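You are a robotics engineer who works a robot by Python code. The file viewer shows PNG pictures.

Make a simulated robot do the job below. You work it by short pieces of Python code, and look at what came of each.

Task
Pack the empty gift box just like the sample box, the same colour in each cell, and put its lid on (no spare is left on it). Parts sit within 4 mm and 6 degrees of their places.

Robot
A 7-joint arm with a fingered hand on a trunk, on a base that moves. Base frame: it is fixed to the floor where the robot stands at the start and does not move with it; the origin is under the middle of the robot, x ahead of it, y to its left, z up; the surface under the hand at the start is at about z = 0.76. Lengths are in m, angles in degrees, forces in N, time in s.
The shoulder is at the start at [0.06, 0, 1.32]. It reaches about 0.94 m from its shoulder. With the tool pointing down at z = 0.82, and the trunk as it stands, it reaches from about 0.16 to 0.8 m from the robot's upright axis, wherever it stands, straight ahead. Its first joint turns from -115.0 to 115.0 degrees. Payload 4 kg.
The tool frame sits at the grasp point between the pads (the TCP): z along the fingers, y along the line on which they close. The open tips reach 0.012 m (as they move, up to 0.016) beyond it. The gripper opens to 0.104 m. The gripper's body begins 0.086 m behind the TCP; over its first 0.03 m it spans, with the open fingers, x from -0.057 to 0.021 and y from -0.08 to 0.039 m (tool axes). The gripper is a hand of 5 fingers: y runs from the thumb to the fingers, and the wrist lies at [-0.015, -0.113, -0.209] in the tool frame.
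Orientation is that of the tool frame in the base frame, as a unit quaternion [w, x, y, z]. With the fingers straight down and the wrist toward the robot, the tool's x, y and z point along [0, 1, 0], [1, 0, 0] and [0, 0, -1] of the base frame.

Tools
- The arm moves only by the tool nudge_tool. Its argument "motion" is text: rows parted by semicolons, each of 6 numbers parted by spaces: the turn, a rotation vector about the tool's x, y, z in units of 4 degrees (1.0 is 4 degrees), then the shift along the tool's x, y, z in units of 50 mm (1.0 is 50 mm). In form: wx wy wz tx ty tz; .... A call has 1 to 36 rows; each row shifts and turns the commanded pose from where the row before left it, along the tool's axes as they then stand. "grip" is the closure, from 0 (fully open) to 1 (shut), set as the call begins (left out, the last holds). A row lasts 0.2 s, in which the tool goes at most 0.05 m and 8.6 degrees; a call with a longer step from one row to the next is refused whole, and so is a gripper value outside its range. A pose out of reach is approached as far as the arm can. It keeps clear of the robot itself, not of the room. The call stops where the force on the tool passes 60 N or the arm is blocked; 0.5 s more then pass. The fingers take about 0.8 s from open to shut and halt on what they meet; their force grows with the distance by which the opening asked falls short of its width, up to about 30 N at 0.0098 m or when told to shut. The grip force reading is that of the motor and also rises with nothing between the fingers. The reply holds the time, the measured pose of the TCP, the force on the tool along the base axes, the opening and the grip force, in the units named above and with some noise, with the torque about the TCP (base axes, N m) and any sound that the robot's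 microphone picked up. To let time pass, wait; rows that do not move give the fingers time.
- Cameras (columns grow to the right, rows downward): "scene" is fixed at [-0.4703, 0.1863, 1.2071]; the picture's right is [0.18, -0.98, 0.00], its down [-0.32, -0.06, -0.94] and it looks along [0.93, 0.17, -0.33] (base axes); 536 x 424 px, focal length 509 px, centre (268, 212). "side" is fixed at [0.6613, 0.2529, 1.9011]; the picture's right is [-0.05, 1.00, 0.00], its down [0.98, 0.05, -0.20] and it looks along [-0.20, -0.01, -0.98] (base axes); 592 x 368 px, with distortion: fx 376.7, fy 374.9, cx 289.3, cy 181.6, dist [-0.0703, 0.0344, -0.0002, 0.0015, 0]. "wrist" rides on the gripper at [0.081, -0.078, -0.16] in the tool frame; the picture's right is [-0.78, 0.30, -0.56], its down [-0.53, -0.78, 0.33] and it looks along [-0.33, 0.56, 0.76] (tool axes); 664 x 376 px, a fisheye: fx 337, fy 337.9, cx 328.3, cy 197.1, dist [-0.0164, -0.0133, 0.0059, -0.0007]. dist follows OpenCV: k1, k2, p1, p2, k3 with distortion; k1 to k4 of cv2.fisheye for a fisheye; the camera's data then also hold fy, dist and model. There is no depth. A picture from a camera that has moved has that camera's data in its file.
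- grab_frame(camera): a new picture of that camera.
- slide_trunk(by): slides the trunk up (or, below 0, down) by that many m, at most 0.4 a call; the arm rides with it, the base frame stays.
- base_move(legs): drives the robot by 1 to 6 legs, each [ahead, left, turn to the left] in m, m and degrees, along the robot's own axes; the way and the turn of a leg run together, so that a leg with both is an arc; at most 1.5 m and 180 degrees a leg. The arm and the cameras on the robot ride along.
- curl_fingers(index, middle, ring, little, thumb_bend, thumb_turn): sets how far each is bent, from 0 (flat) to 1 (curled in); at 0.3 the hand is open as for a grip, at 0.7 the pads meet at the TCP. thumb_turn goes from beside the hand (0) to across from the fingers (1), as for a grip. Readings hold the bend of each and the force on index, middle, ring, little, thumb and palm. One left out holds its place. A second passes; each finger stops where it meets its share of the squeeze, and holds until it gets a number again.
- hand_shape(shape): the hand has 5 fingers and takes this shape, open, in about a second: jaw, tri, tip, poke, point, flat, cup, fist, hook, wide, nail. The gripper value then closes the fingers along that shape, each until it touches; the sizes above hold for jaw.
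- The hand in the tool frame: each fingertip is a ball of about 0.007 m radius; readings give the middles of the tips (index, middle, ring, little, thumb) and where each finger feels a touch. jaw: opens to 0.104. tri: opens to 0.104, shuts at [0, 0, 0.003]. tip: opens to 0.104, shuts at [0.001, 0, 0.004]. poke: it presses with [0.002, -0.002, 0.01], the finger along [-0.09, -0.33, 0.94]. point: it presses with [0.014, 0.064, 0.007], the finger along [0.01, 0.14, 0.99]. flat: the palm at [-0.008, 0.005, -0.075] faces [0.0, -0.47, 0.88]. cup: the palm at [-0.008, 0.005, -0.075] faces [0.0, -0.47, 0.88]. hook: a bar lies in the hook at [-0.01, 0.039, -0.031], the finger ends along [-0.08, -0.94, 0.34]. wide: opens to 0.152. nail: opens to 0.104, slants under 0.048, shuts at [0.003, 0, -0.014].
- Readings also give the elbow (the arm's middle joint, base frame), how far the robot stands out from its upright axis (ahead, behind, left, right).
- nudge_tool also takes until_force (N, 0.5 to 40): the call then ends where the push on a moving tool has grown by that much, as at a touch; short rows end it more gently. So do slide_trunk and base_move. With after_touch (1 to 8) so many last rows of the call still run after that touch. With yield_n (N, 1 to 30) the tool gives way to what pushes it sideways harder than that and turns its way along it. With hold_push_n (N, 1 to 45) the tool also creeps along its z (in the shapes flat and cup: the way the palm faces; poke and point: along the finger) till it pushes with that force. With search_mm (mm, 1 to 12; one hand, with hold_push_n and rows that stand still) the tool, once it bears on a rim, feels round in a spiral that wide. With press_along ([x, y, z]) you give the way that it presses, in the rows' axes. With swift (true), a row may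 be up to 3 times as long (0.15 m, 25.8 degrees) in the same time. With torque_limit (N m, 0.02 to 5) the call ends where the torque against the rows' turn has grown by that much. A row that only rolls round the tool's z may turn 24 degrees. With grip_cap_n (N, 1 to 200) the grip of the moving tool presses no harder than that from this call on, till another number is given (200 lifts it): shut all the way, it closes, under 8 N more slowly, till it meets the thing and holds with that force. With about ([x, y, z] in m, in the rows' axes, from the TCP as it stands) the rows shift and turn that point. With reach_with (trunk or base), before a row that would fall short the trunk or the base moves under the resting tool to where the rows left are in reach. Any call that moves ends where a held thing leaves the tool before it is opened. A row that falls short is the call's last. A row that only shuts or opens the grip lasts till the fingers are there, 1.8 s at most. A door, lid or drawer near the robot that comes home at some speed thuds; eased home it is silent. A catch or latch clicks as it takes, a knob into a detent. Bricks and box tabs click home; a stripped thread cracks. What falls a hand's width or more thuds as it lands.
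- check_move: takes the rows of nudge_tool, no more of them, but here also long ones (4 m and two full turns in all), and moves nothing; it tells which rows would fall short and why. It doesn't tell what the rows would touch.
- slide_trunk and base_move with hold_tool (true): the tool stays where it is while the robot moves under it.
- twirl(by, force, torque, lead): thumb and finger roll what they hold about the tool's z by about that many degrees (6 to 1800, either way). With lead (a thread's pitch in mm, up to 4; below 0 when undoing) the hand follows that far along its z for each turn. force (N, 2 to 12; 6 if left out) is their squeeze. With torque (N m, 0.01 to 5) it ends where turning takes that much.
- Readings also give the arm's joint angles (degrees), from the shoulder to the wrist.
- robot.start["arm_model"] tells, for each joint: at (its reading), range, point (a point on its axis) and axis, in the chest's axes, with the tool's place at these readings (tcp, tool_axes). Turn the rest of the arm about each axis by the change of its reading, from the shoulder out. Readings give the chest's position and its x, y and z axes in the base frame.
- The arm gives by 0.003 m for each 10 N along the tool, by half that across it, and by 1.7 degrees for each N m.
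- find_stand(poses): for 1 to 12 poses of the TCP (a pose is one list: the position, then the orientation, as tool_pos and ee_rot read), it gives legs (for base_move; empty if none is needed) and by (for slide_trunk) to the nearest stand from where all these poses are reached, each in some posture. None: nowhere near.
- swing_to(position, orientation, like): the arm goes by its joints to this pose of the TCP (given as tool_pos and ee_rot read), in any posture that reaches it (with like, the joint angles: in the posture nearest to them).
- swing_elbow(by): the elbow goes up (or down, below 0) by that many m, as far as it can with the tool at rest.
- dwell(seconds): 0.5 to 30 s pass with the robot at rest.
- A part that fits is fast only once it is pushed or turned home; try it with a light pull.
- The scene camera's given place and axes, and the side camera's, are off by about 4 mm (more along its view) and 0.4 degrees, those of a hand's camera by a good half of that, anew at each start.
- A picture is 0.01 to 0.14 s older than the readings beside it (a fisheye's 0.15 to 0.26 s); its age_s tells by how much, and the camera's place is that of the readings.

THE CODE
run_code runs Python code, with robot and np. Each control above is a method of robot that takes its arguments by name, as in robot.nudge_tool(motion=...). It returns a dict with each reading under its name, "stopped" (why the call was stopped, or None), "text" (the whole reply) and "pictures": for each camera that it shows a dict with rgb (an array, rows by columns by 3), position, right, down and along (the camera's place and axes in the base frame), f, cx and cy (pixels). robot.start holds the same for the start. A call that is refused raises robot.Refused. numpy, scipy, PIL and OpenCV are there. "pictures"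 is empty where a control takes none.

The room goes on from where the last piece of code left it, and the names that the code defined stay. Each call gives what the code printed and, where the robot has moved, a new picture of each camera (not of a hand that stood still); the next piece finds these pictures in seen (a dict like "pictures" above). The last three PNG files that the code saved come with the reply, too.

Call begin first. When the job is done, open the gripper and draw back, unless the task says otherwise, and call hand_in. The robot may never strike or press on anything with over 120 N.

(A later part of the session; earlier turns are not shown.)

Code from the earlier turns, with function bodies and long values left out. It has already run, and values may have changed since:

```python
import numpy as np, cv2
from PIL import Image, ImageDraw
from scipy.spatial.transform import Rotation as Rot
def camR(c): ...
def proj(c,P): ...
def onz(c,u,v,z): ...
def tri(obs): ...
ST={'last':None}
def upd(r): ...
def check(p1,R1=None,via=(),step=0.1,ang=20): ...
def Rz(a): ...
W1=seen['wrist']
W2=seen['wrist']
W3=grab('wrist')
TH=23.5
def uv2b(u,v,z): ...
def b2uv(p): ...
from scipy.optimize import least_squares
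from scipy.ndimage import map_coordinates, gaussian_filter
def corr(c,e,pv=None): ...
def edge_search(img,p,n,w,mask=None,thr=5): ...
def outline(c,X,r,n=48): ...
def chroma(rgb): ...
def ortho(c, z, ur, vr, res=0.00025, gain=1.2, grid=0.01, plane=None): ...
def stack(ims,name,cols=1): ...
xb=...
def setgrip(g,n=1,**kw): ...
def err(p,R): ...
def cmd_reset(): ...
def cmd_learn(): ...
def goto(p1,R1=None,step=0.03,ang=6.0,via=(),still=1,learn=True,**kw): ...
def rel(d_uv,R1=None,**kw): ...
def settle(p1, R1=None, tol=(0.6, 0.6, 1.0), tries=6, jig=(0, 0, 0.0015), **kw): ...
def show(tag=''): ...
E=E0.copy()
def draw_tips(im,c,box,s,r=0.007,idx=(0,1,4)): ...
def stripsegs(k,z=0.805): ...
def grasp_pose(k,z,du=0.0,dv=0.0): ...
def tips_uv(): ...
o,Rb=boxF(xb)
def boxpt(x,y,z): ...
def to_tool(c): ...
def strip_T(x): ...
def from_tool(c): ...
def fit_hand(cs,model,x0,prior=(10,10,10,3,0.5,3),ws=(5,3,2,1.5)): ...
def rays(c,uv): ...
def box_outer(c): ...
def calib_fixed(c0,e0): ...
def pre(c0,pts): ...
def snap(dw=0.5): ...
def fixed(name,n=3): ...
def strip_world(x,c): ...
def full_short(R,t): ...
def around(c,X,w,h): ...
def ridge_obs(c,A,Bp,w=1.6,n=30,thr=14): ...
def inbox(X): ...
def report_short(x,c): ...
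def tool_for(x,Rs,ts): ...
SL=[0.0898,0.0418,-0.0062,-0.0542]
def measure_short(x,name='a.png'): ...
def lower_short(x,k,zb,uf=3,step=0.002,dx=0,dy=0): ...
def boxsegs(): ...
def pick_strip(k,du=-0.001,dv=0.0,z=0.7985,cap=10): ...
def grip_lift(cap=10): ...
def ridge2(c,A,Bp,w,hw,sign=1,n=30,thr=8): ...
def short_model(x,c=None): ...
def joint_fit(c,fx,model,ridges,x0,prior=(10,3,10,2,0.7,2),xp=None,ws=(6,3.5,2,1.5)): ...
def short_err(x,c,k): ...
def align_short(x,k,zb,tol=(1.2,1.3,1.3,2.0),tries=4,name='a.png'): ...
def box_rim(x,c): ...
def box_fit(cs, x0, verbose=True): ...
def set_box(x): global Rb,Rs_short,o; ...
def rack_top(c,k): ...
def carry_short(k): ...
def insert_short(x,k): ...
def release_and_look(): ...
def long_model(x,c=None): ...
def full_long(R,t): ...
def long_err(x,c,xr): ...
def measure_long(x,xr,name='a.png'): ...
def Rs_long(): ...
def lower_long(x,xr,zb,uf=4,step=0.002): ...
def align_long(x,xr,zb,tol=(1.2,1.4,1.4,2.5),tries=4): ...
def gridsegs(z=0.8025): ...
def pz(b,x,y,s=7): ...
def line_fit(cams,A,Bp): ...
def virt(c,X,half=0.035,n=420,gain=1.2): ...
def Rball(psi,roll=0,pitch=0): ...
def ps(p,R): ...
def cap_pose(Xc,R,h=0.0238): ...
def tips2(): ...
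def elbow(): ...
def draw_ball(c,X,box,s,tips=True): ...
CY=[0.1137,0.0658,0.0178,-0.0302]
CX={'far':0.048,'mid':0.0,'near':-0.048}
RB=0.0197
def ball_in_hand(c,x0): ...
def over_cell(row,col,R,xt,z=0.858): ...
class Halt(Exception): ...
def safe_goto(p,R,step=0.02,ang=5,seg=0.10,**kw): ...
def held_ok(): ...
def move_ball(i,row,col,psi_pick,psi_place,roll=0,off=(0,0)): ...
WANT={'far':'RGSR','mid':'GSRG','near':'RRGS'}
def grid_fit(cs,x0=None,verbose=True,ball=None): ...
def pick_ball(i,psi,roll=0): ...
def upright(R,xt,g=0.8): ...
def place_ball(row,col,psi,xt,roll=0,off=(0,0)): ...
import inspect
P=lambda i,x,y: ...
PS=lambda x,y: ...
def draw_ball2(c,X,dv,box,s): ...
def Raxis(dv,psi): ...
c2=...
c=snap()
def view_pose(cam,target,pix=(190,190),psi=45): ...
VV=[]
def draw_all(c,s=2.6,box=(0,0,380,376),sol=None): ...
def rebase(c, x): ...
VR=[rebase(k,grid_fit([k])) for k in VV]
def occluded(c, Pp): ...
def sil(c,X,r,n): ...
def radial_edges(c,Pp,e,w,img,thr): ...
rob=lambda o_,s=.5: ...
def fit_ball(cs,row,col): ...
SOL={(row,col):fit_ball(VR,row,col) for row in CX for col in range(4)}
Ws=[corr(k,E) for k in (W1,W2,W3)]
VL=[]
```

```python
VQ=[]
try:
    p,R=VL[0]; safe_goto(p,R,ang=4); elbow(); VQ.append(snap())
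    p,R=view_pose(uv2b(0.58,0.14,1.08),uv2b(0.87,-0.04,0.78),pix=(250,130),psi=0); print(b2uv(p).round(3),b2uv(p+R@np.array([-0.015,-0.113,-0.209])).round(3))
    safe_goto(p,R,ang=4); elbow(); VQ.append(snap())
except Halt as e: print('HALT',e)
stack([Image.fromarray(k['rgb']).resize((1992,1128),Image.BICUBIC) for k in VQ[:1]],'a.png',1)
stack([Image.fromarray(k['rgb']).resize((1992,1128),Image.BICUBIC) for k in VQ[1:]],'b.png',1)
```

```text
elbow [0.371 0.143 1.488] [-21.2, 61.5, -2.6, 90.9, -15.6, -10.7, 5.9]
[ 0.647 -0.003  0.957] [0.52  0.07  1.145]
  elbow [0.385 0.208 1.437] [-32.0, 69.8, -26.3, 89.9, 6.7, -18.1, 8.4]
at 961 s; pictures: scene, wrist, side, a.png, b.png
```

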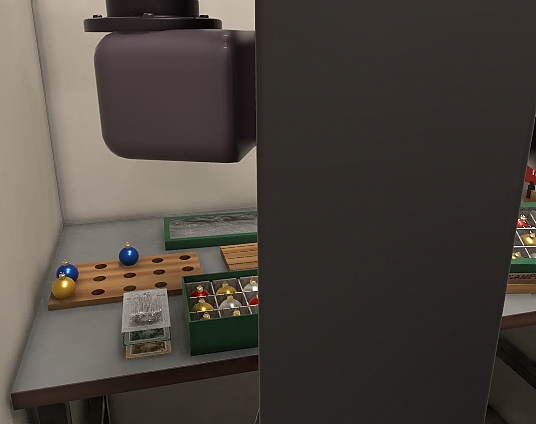

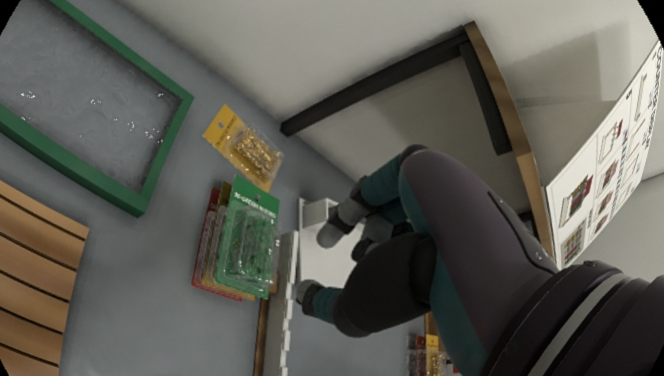

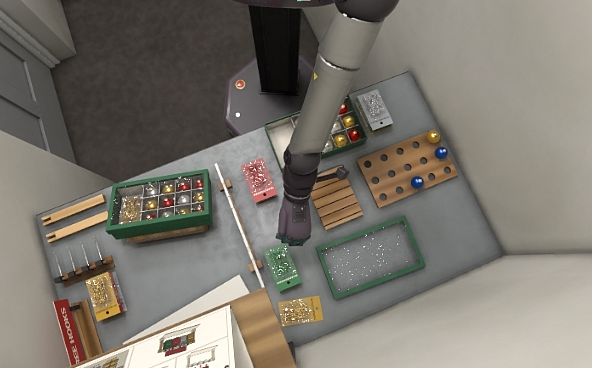

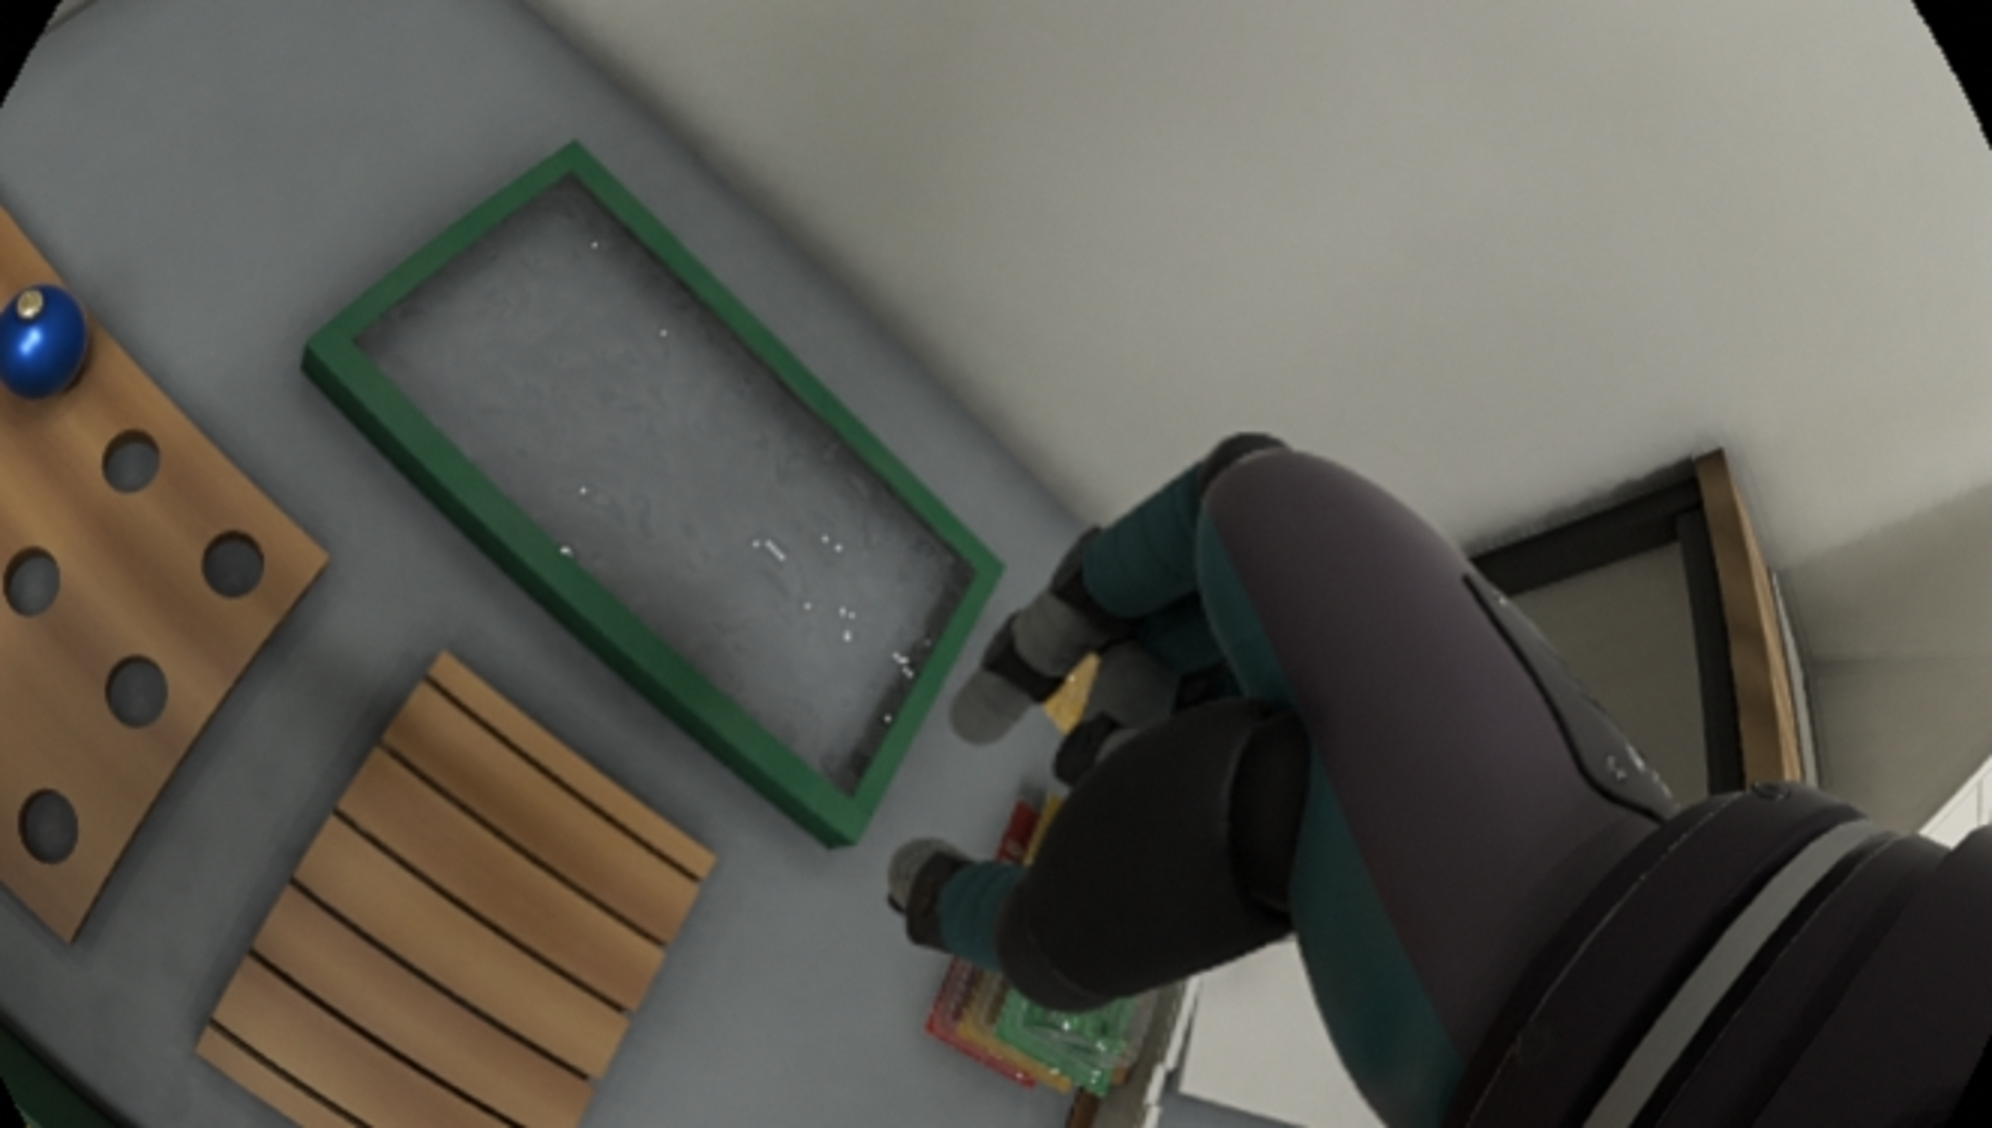

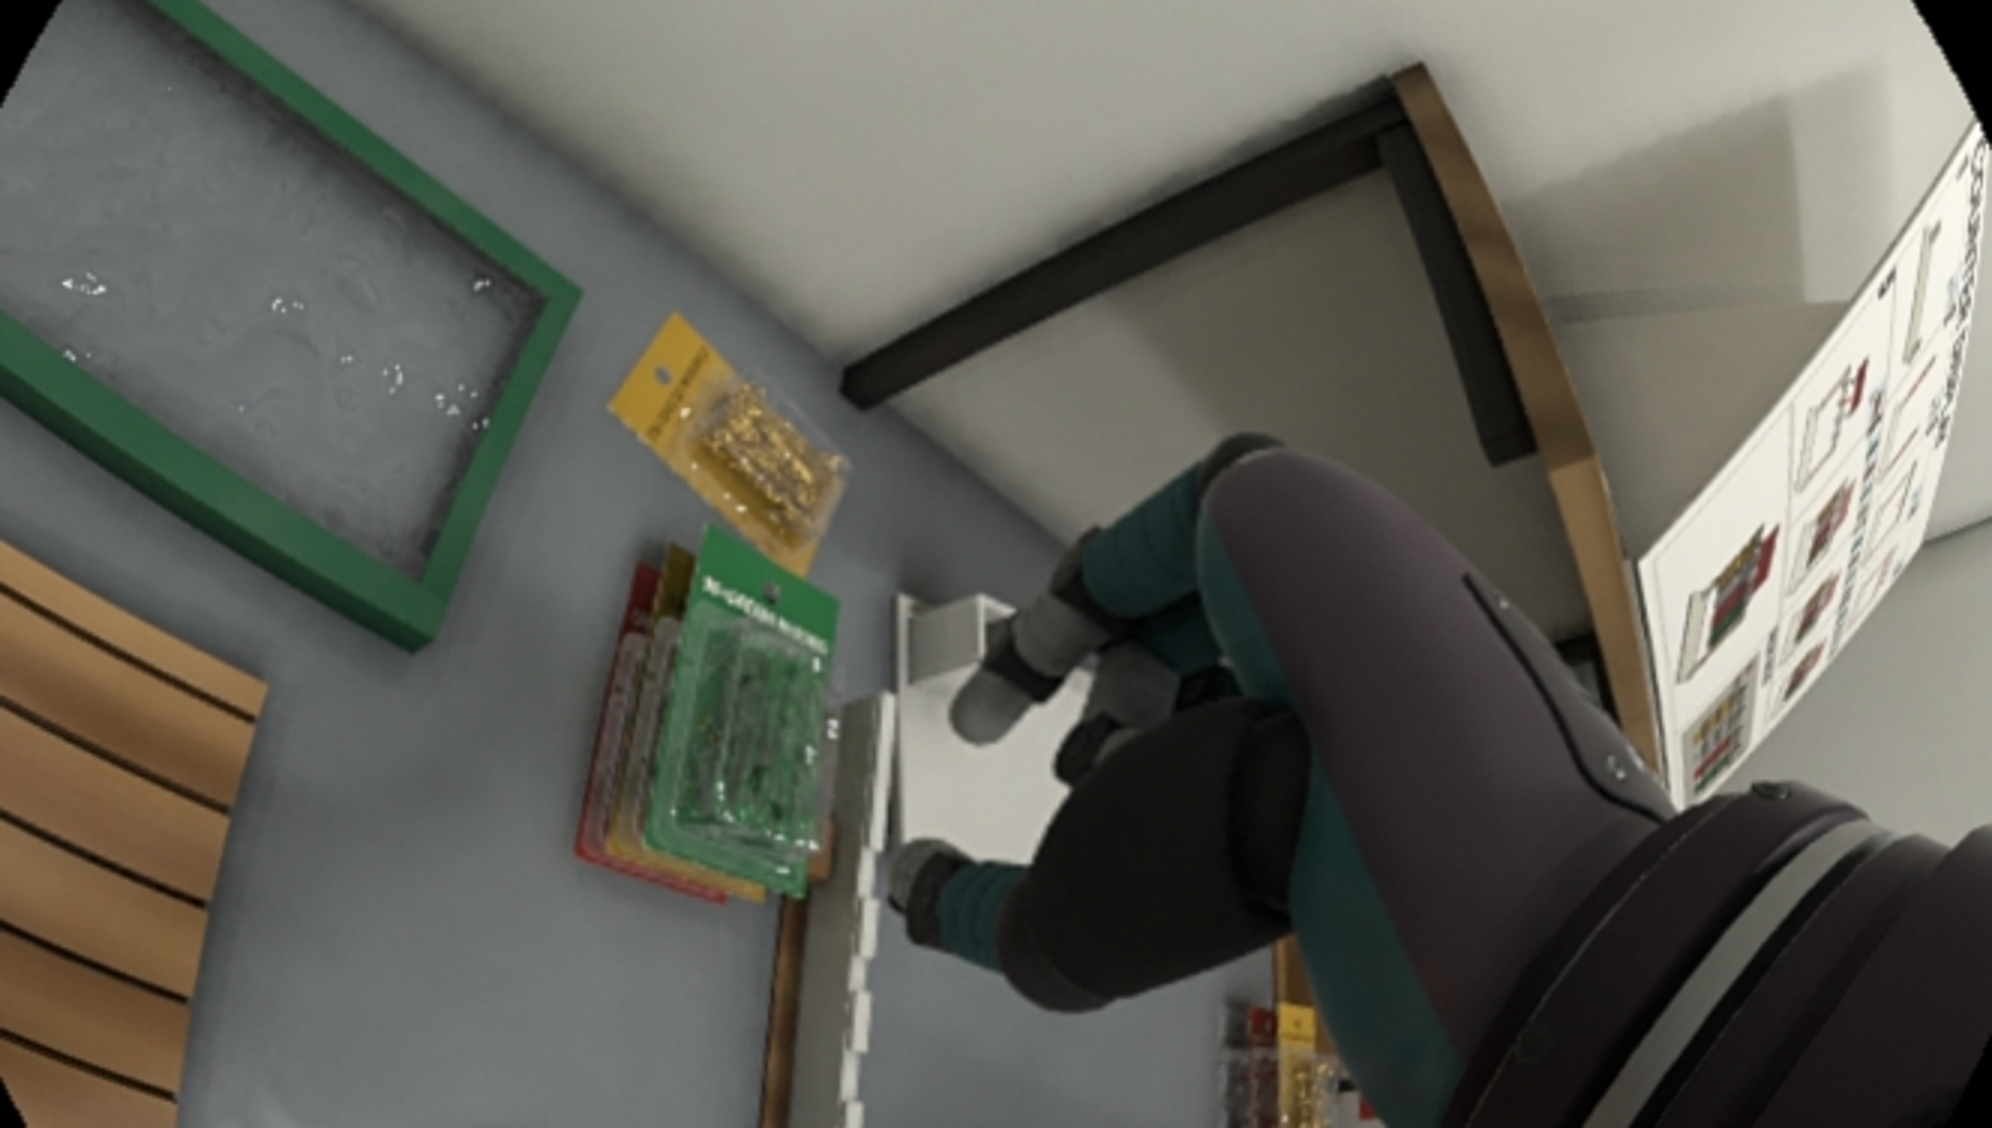

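```python
Sd=fixed('side')
Q=lambda i,x,y:(VQ[i],x/3-.5,y/3-.5)
def T_(name,obs):
    X,e=tri(obs); print(name,b2uv(X).round(4),e); return X
T_('shelf far top',[Q(0,1722,449),Q(1,1424,62)])
T_('shelf near top',[Q(1,1596,455),(Sd,265,288.5)])
for n,(x,y) in {'leg1':(842,372),'leg2':(840,388),'leg3':(862,408),'wall':(600,195),'card hl far':(676,311),'card hl near':(608,408),'card near r':(805,577),'hole':(663,375)}.items(): print(n,b2uv(onz(*Q(1,x,y),0.7605)).round(4))
T_('lid far right top',[Q(0,1005,567),Q(1,583,292)]); T_('lid near right top',[Q(0,856,843),Q(1,436,640)]); T_('lid near right bottom',[Q(0,835,850),Q(1,414,654)])
for n,(x,y) in {'lid fl':(574,139),'lid nl':(307,345),'fr':(1005,567),'nr':(856,843)}.items(): print(n,b2uv(onz(*Q(0,x,y),0.779)).round(4))
for n,(x,y) in {'g1':(708,524),'g2':(840,600),'g3':(803,898),'g4':(643,840)}.items(): print(n,b2uv(onz(*Q(1,x,y),0.805)).round(4))
a=ortho(Sd,0.761,(0.66,0.98),(-0.2,0.1),res=0.0004,grid=0.02); b=ortho(VQ[1],0.761,(0.66,0.98),(-0.2,0.1),res=0.0004,grid=0.02)
stack([a,b],'a.png',2)
```

```text
shelf far top [ 0.9603 -0.1036  1.0882] [0.22, 0.27]
shelf near top [ 0.746  -0.1013  1.0885] [1.18, 0.45]
leg1 [ 0.9428 -0.1035  0.7605]
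leg2 [ 0.932  -0.1044  0.7605]
leg3 [ 0.9304 -0.1217  0.7605]
wall [0.9353 0.059  0.7605]
card hl far [ 0.9043 -0.0005  0.7605]
card hl near [0.8349 0.0137 0.7605]
card near r [ 0.8163 -0.1061  0.7605]
hole [ 0.8674 -0.0055  0.7605]
lid far right top [0.8685 0.0487 0.7732] [0.37, 0.45]
lid near right top [0.7056 0.0519 0.7733] [0.74, 0.92]
lid near right bottom [0.6995 0.0564 0.7684] [0.74, 0.93]
lid fl [0.8697 0.3386 0.779 ]
lid nl [0.7091 0.3399 0.779 ]
fr [0.864  0.0513 0.779 ]
nr [0.7041 0.0546 0.779 ]
g1 [ 0.7801 -0.0224  0.805 ]
g2 [ 0.7829 -0.0917  0.805 ]
g3 [ 0.6601 -0.0949  0.805 ]
g4 [ 0.6601 -0.0246  0.805 ]
at 961 s; pictures: a.png
```

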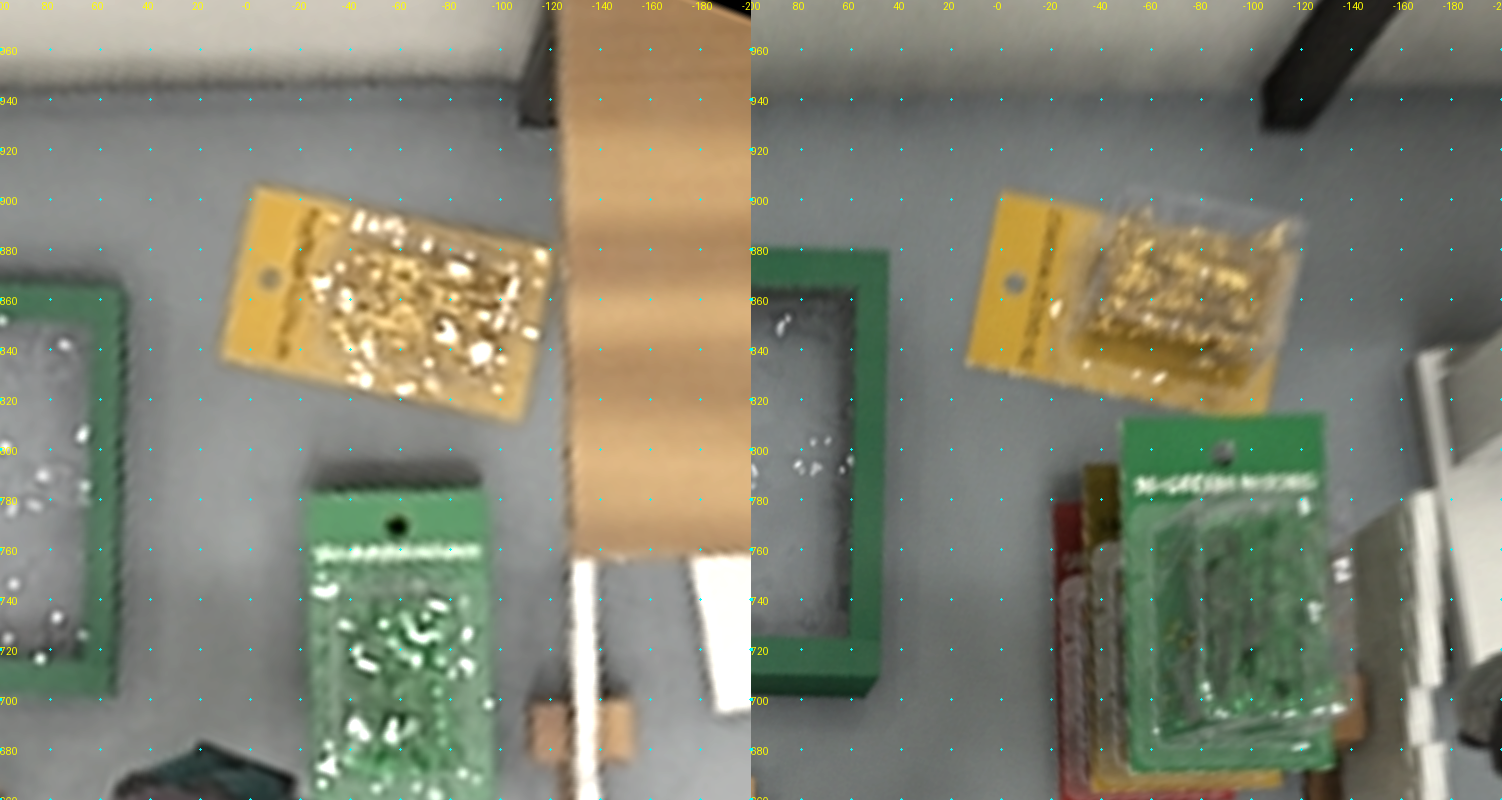

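```python
ims=[ortho(k,0.826,(0.29,0.45),(0.32,0.44),res=0.00025,grid=0.01,gain=1.3) for k in (c2,c,VV[2])]+[ortho(Sd,0.826,(0.29,0.45),(0.32,0.44),res=0.00025,grid=0.01,gain=1.1)]
ims+=[ortho(k,0.805,(0.29,0.45),(0.32,0.44),res=0.00025,grid=0.01,gain=1.3) for k in (c2,c,VV[2])]+[ortho(Sd,0.805,(0.29,0.45),(0.32,0.44),res=0.00025,grid=0.01,gain=1.1)]
for k in (c2,c,VV[2]): print(b2uv(np.array(k['position'])))
stack(ims,'a.png',4)
```

```text
[0.2541 0.275  1.0248]
[0.2551 0.2744 0.9773]
[0.36   0.1506 1.0353]
at 961 s; pictures: a.png
```

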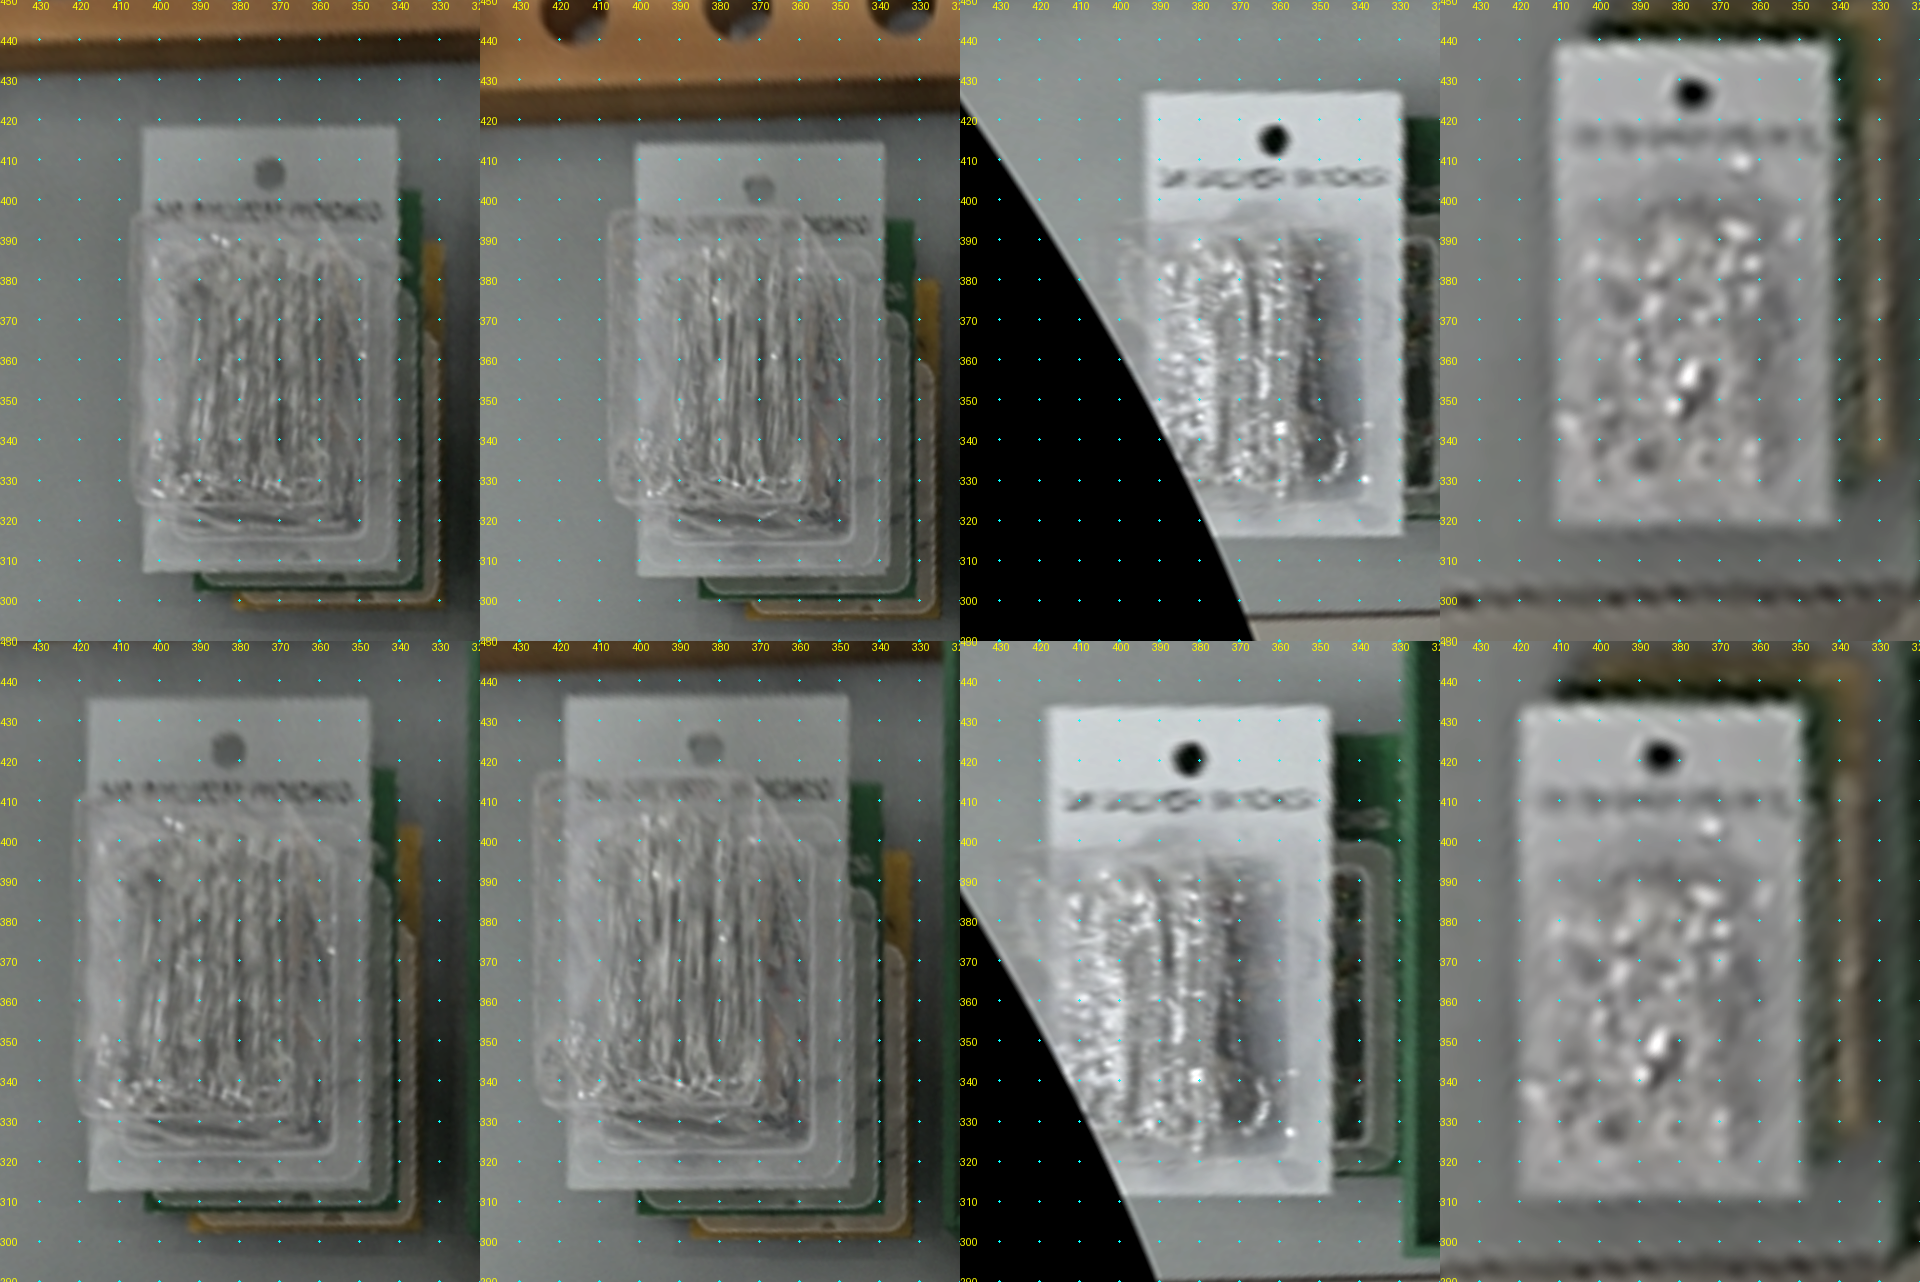

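```python
Rp=Rball(-11.5); Xp=uv2b(0.856,-0.067,0.772)
print(robot.find_stand(poses=[ps(Xp,Rp),ps(Xp+[0,0,0.06],Rp)])['text'])
print(robot.find_stand(poses=[ps(Xp,Rp),ps(Xp+[0,0,0.1],Rp),ps(uv2b(0.45,0.1,0.8),Rball(0))])['text'])
print(robot.start['arm_model'])
print(ST['last']['text'])
Image.fromarray(robot.start['pictures']['scene']['rgb']).resize((1072,848),Image.BICUBIC).save('a.png')
```

```text
legs: [[0.225, 0.0, 0.0]]
by: -0.1
legs: [[0.225, 0.075, 0.0]]
by: 0.0
{'at': [14.73, 44.49, 19.74, 127.07, 22.13, -29.45, -28.12], 'range': [[-112.0, 112.0], [-18.0, 155.0], [-147.0, 147.0], [2.0, 152.0], [-164.0, 164.0], [-115.0, 115.0], [-172.0, 172.0]], 'point': [[0.0583, -0.0006, -0.0998], [0.0581, -0.0007, 0.0002], [0.1292, -0.0194, 0.0752], [0.295, -0.0632, 0.2502], [0.3151, -0.0371, 0.1431], [0.3578, 0.0182, -0.0844], [0.4, 0.0182, -0.1402]], 'axis': [[0.0014, 0.0005, -1.0], [0.2542, 0.9672, 0.0009], [0.6768, -0.1785, 0.7142], [0.0059, 0.9714, 0.2372], [0.1795, 0.2323, -0.9559], [0.376, 0.8817, 0.2849], [0.6033, 0.0004, -0.7975]], 'slides': [False, False, False, False, False, False, False], 'tcp': [0.4716, 0.0333, -0.2934], 'tool_axes': [[0.0001, 1.0, 0.0005], [1.0, -0.0001, 0.0018], [0.0018, 0.0005, -1.0]]}
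time: 960.9
tool_pos: [0.5951, 0.2542, 0.9573]
ee_rot: [0.152, 0.633, 0.758, -0.037]
wrist_force: [-0.3, -0.1, -0.5]
mean force: [0.15, 0.12, -0.37]
torque: [-0.01, -0.03, 0.0]
gripper_width: 0.0232
gripper_force: 0.2
shape: tip
bend: [0.61, 0.93, 0.95, 0.96, 0.62, 1.0]
finger forces: [0.1, 0.0, 0.1, 0.0, 0.1, 0.1]
fingertips: [[-0.0004, 0.019, 0.0042], [-0.0094, -0.0028, -0.0459], [-0.0257, -0.0069, -0.0568], [-0.0356, -0.008, -0.0625], [0.0001, -0.0183, 0.0032]]
joint angles: [-32.1, 69.8, -26.4, 89.9, 6.8, -18.1, 8.4]
elbow: [0.2717, 0.3425, 1.4383]
trunk travel left (down, up): [-0.9, 0.09]
robot x, y, heading: [-0.0695, 0.1662, 0.2]
stands out: [0.701, 0.276, 0.276, 0.276]
chest position: [-0.0645, 0.1715, 1.3188]
chest axes: [[1.0, 0.0, -0.0019], [0.0, 1.0, -0.0014], [0.0019, 0.0014, 1.0]]
at 961 s; pictures: scene, wrist, side, a.png
```

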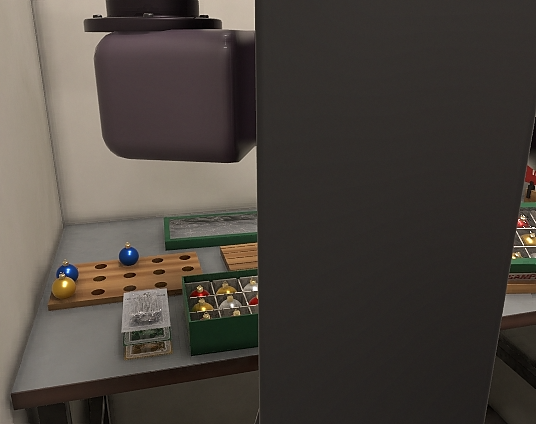

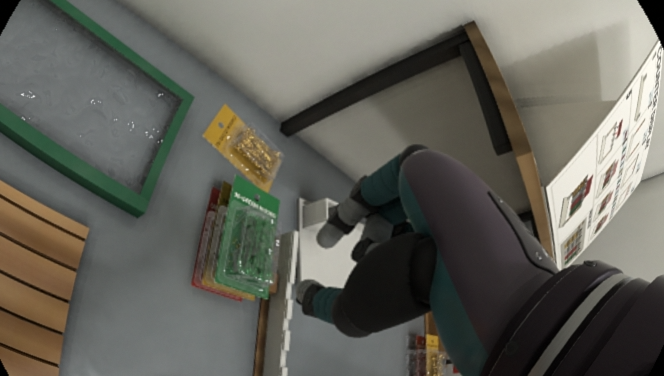

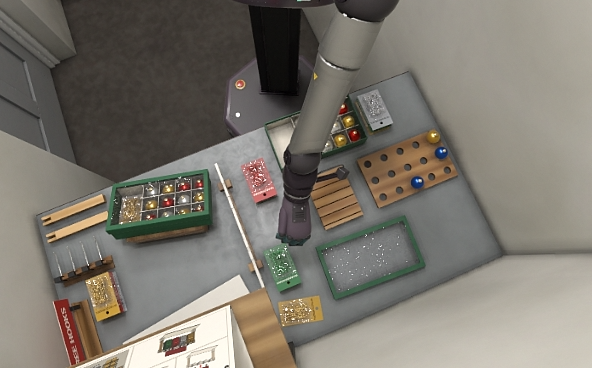

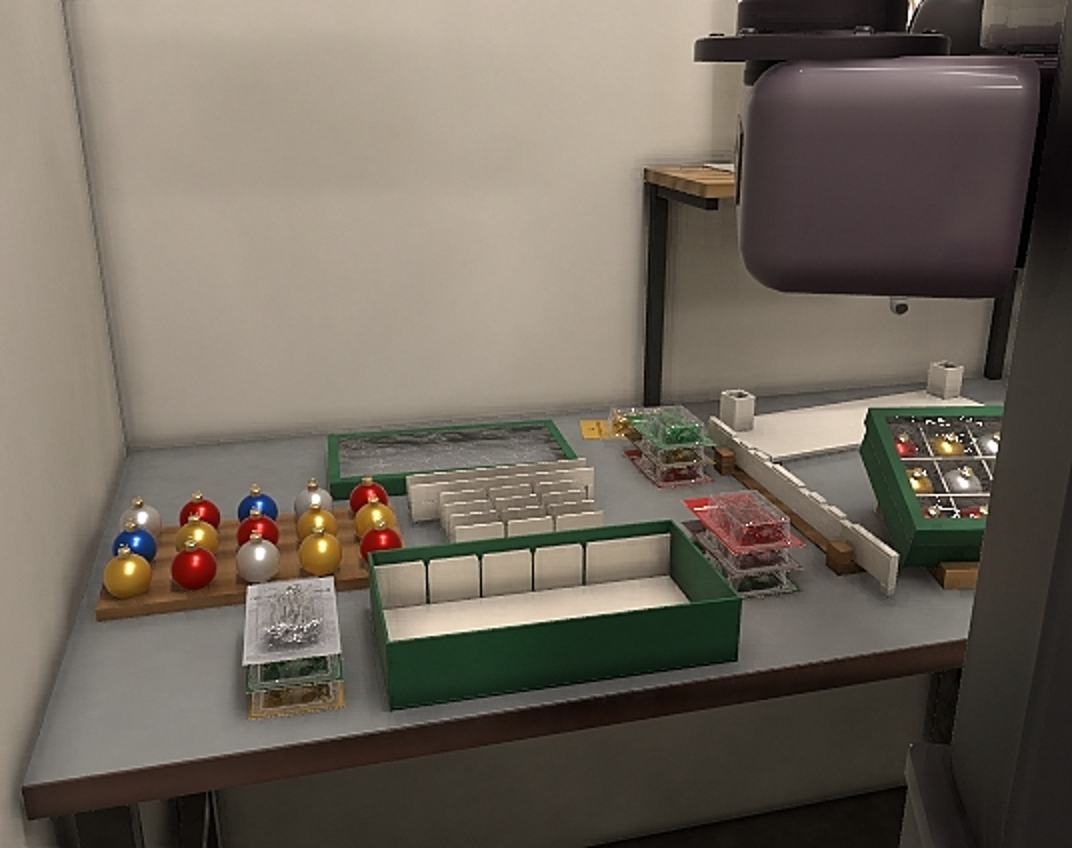

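```python
try:
    safe_goto(uv2b(0.50,0.14,1.02),Rball(0),ang=4); elbow()
    r=upd(robot.base_move(legs=[[0.128,-0.075,0]])); cmd_reset(); show('moved'); print(r['text'].split('robot x')[1][:120])
    print(b2uv(np.r_[r['robot x, y, heading'][:2],0]))
except Halt as e: print('HALT',e)
```

```text
elbow [0.31  0.161 1.569] [-24.4, 44.9, -7.0, 122.5, -14.5, -25.3, 12.9]
moved uvz [ 588.1336   23.2071 1018.    ] F(uvz) [ 0.1  0.2 -0.4] w 0.0232 gf 0.1 ff [0.1, 0.0, 0.0, 0.0, 0.0, 0.0] stop None
, y, heading: [0.0615, 0.0918, 0.2]
stands out: [0.518, 0.276, 0.276, 0.276]
chest position: [0.0647, 0.0951, 1.3207]
ch
[0.093  0.0597 0.    ]
at 967 s; pictures: scene, wrist, side
```

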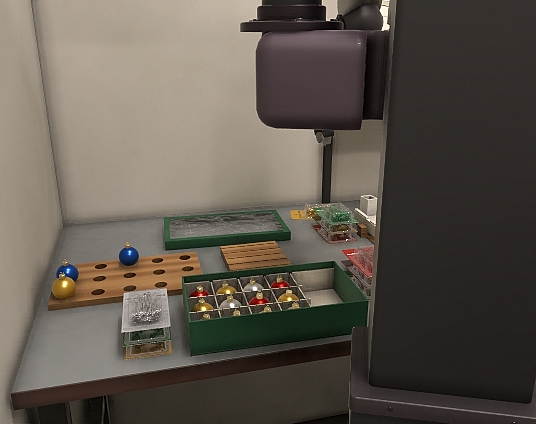

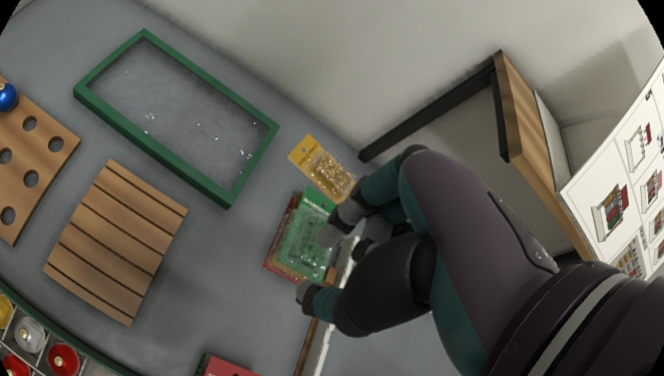

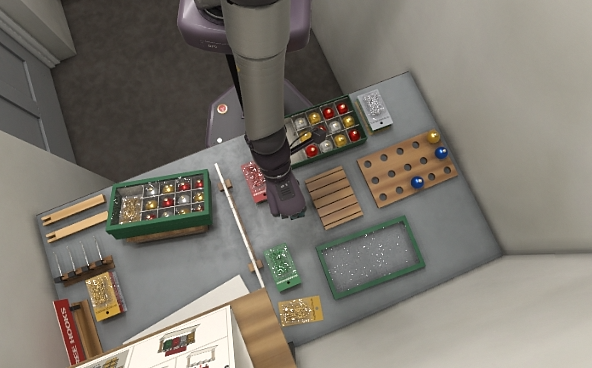

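```python
capsW=[[(251,240),(305,269),(358,294),(410,318),(227,303),(283,328),(342,353),(398,371),(205,368),(262,386),(320,408),(377,425)],
[(x-996,y) for x,y in [(1310,92),(1361,131),(1413,166),(1462,207),(1269,141),(1322,181),(1375,221),(1424,261),(1226,196),(1279,237),(1333,278),(1391,317)]],
[(x,y-564) for x,y in [(242,609),(289,652),(326,690),(374,737),(199,654),(233,691),(277,737),(324,785),(145,703),(179,744),(223,789),(273,841)]]]
PM=np.array([[CX[r_],CY[c_],0.8086-0.7627] for r_ in ('far','mid','near') for c_ in range(4)])
def ST_(x): return Rz(TH)@Rot.from_rotvec(np.radians(x[:3])).as_matrix(), uv2b(*x[3:6])
def res(x):
    R,t=ST_(x); return np.concatenate([(proj(k,PM@R.T+t)-(np.array(q)/1.5-.5)).ravel() for k,q in zip(Ws,capsW)])
s=least_squares(res,[0,-20,15,0.42,-0.35,0.82],x_scale=[1,1,1,.001,.001,.001]); xs=s.x; print(xs,np.sqrt(np.mean(s.fun**2)))
Rs_,ts_=ST_(xs); print((Rz(-TH)@Rs_).round(3))
def orthoF(c,R,t,z,xr,yr,res=0.00025,gain=1.3,grid=0.01):
    d=dict(c); M=Rz(TH)@R.T; d['position']=M@(np.array(c['position'])-t); d['right'],d['down'],d['along']=camR(c)@M.T
    return ortho(d,z,xr,yr,res,gain,grid)
stack([orthoF(k,Rs_,ts_,0.001,(-0.1,0.1),(-0.16,-0.03)) for k in Ws],'a.png',3)
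T=ts_+Rs_@np.array([0,-0.096,0]); VS=[]
for dx,dy,h,psi in [(0,0,0.24,0),(-0.07,0.0,0.23,0),(0.05,0.0,0.24,0)]:
  for psi in (-30,0,30):
    p,R=view_pose(T+Rs_@np.array([dx,dy,h]),T,pix=(200,170),psi=psi); q=Rs_.T@(p-ts_); print(dx,psi,b2uv(p).round(3),'in sample',q.round(3),b2uv(R[:,2]).round(2),check(p,R,step=0.03,ang=8).split('\n')[0][:100])
```

```text
[ -3.693  -23.7502 -11.3947   0.4446  -0.3238   0.7982] 1.7740877503319112
[[ 0.896  0.205 -0.393]
 [-0.179  0.979  0.103]
 [ 0.406 -0.022  0.914]]
0 -30 [ 0.356 -0.486  0.844] in sample [-0.032 -0.178  0.06 ] [-0.03  0.1  -0.99] every row is in reach
0 0 [ 0.391 -0.498  0.861] in sample [ 0.009 -0.183  0.06 ] [-0.08 -0.11 -0.99] every row is in reach
0 30 [ 0.429 -0.492  0.877] in sample [ 0.048 -0.169  0.06 ] [-0.03 -0.32 -0.95] every row is in reach
-0.07 -30 [ 0.346 -0.485  0.828] in sample [-0.047 -0.178  0.049] [ 0.25  0.04 -0.97] every row is in reach
-0.07 0 [ 0.373 -0.495  0.853] in sample [-0.011 -0.183  0.06 ] [ 0.21 -0.16 -0.96] every row is in reach
-0.07 30 [ 0.403 -0.489  0.877] in sample [ 0.024 -0.172  0.071] [ 0.23 -0.36 -0.91] every row is in reach
0.05 -30 [ 0.363 -0.487  0.859] in sample [-0.019 -0.177  0.071] [-0.23  0.15 -0.96] every row is in reach
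0.05 0 [ 0.403 -0.501  0.868] in sample [ 0.023 -0.183  0.062] [-0.27 -0.08 -0.96] every row is in reach
0.05 30 [ 0.445 -0.493  0.877] in sample [ 0.063 -0.168  0.054] [-0.21 -0.3  -0.93] every row is in reach
at 967 s; pictures: scene, wrist, side, a.png
```

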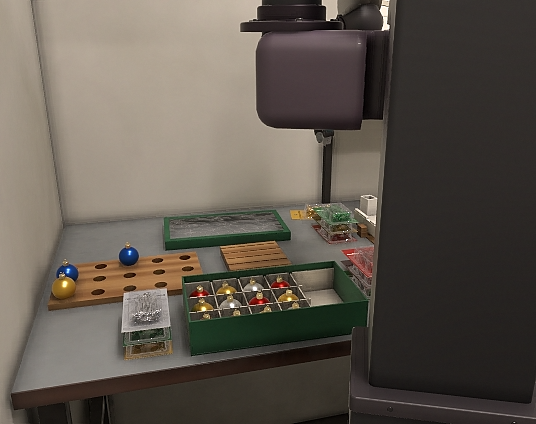

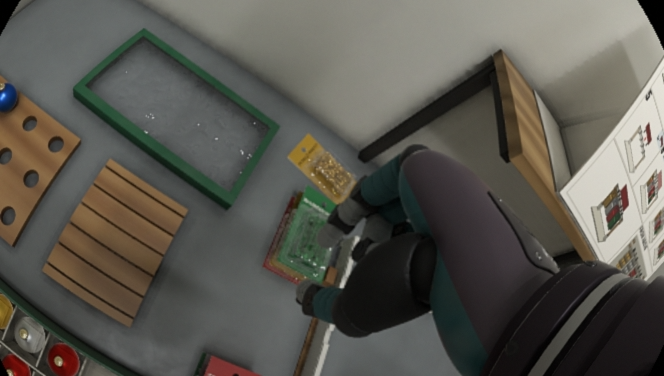

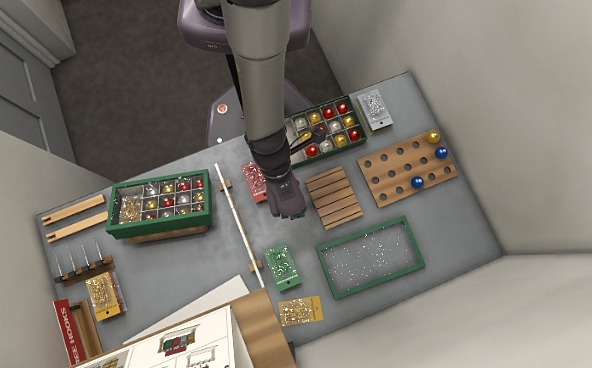

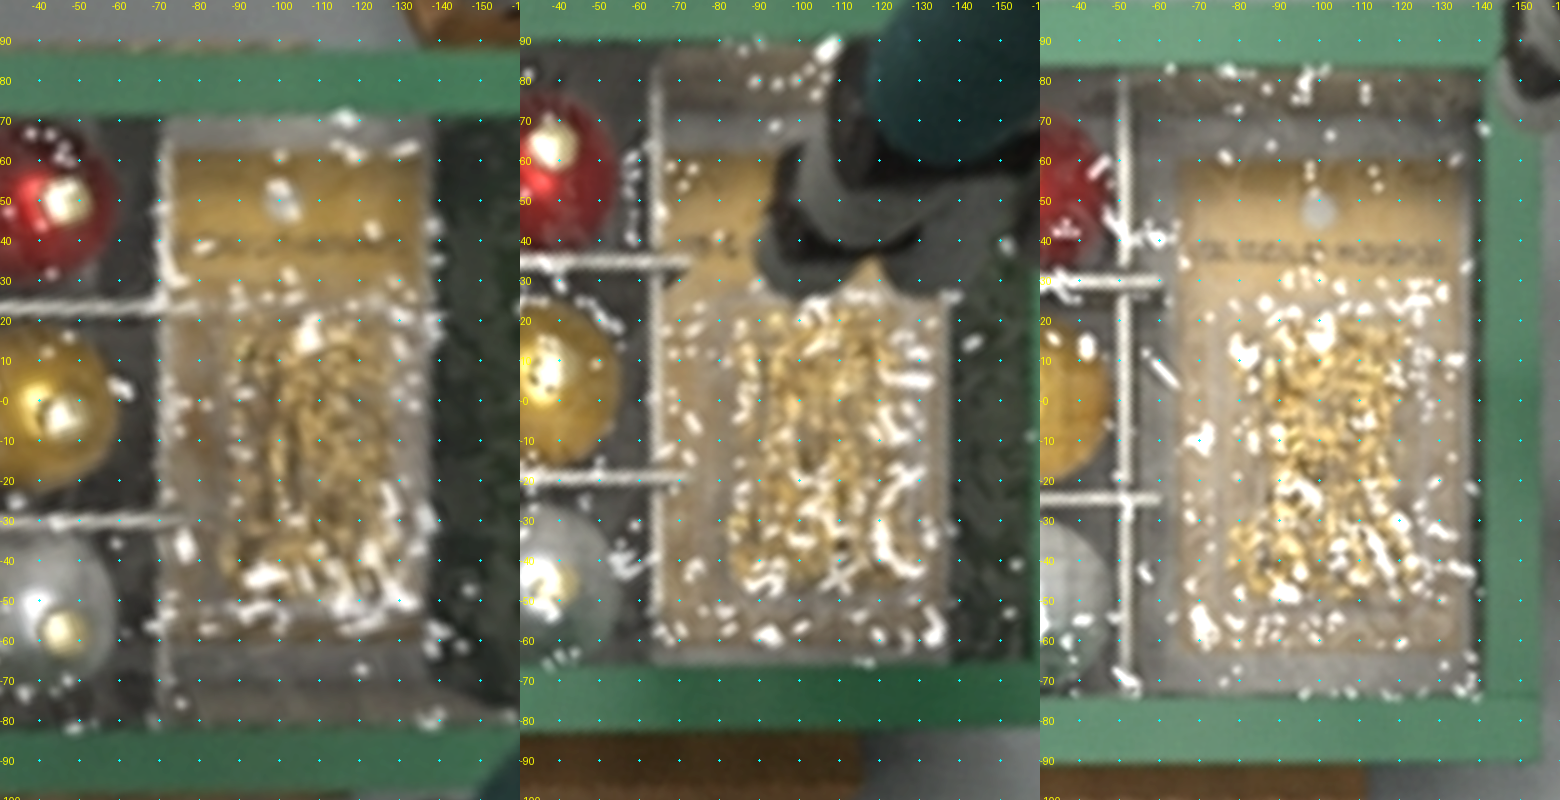

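```python
try:
    safe_goto(uv2b(0.50,0.20,0.96),Rball(40),ang=4); safe_goto(uv2b(0.47,0.33,0.90),Rball(80),ang=4); elbow()
except Halt as e: print('HALT',e)
upd(robot.hand_shape(shape='tri')); print(ST['last']['fingertips'],ST['last']['bend'])
HP={}
for g in (0.2,0.28,0.5):
    setgrip(g,4); r=ST['last']; print(g,r['gripper_width'],r['fingertips'],r['bend']); HP[g]=(snap(),fixed('scene'))
def prof(c,cw,x=0.0,res=0.00025):
    ys=np.arange(-0.1,0.1,res); zs=np.arange(-0.13,0.03,res); Z,Y=np.meshgrid(zs,ys,indexing='ij'); Pp=cw['p']+np.stack([np.full_like(Y,x),Y,Z],-1)@cw['R'].T
    p=proj(c,Pp).astype(np.float32); im=Image.fromarray(np.clip(cv2.remap(c['rgb'],p[...,0],p[...,1],cv2.INTER_CUBIC)*1.3,0,255).astype(np.uint8)); d=ImageDraw.Draw(im)
    for z in np.arange(-0.12,0.03,0.01):
        d.text((0,(z+.13)/res-5),'%.0f'%(z*1000),fill=(255,255,0))
        for y in np.arange(-0.09,0.1,0.01): a,b=(y+.1)/res,(z+.13)/res; d.ellipse([a-1,b-1,a+1,b+1],fill=(0,255,255))
    for y in np.arange(-0.09,0.1,0.01): d.text(((y+.1)/res-8,0),'%.0f'%(y*1000),fill=(255,255,0))
    return im
stack([prof(HP[g][1],HP[g][0]) for g in (0.28,0.5)]+[prof(HP[g][0],HP[g][0]) for g in (0.28,0.5)],'a.png',2)
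```

```text
elbow [0.452 0.147 1.452] [-43.2, 67.6, 10.4, 107.0, -55.1, -25.8, -1.7]
[[0.006, 0.0564, 0.0036], [-0.0089, 0.053, 0.004], [-0.0257, -0.0069, -0.0568], [-0.0356, -0.008, -0.0625], [0.0002, -0.0589, 0.002]] [0.32, 0.35, 0.95, 0.96, 0.3, 0.97]
0.2 0.0798 [[0.0077, 0.051, 0.0045], [-0.0089, 0.0442, 0.0038], [-0.0242, -0.0073, -0.0574], [-0.0367, -0.0068, -0.0642], [0.0004, -0.0412, 0.0043]] [0.35, 0.42, 0.96, 0.98, 0.41, 0.99]
0.28 0.0747 [[0.0086, 0.044, 0.0043], [-0.0088, 0.0438, 0.0036], [-0.0256, -0.0075, -0.0552], [-0.0372, -0.0082, -0.062], [0.0003, -0.0458, 0.0035]] [0.41, 0.41, 0.95, 0.96, 0.41, 0.99]
0.5 0.0516 [[0.0091, 0.0327, 0.0043], [-0.0095, 0.0338, 0.0038], [-0.0256, -0.0075, -0.0552], [-0.0372, -0.0082, -0.062], [0.0003, -0.0343, 0.0032]] [0.5, 0.5, 0.95, 0.96, 0.5, 1.0]
at 982 s; pictures: scene, wrist, side, a.png
```

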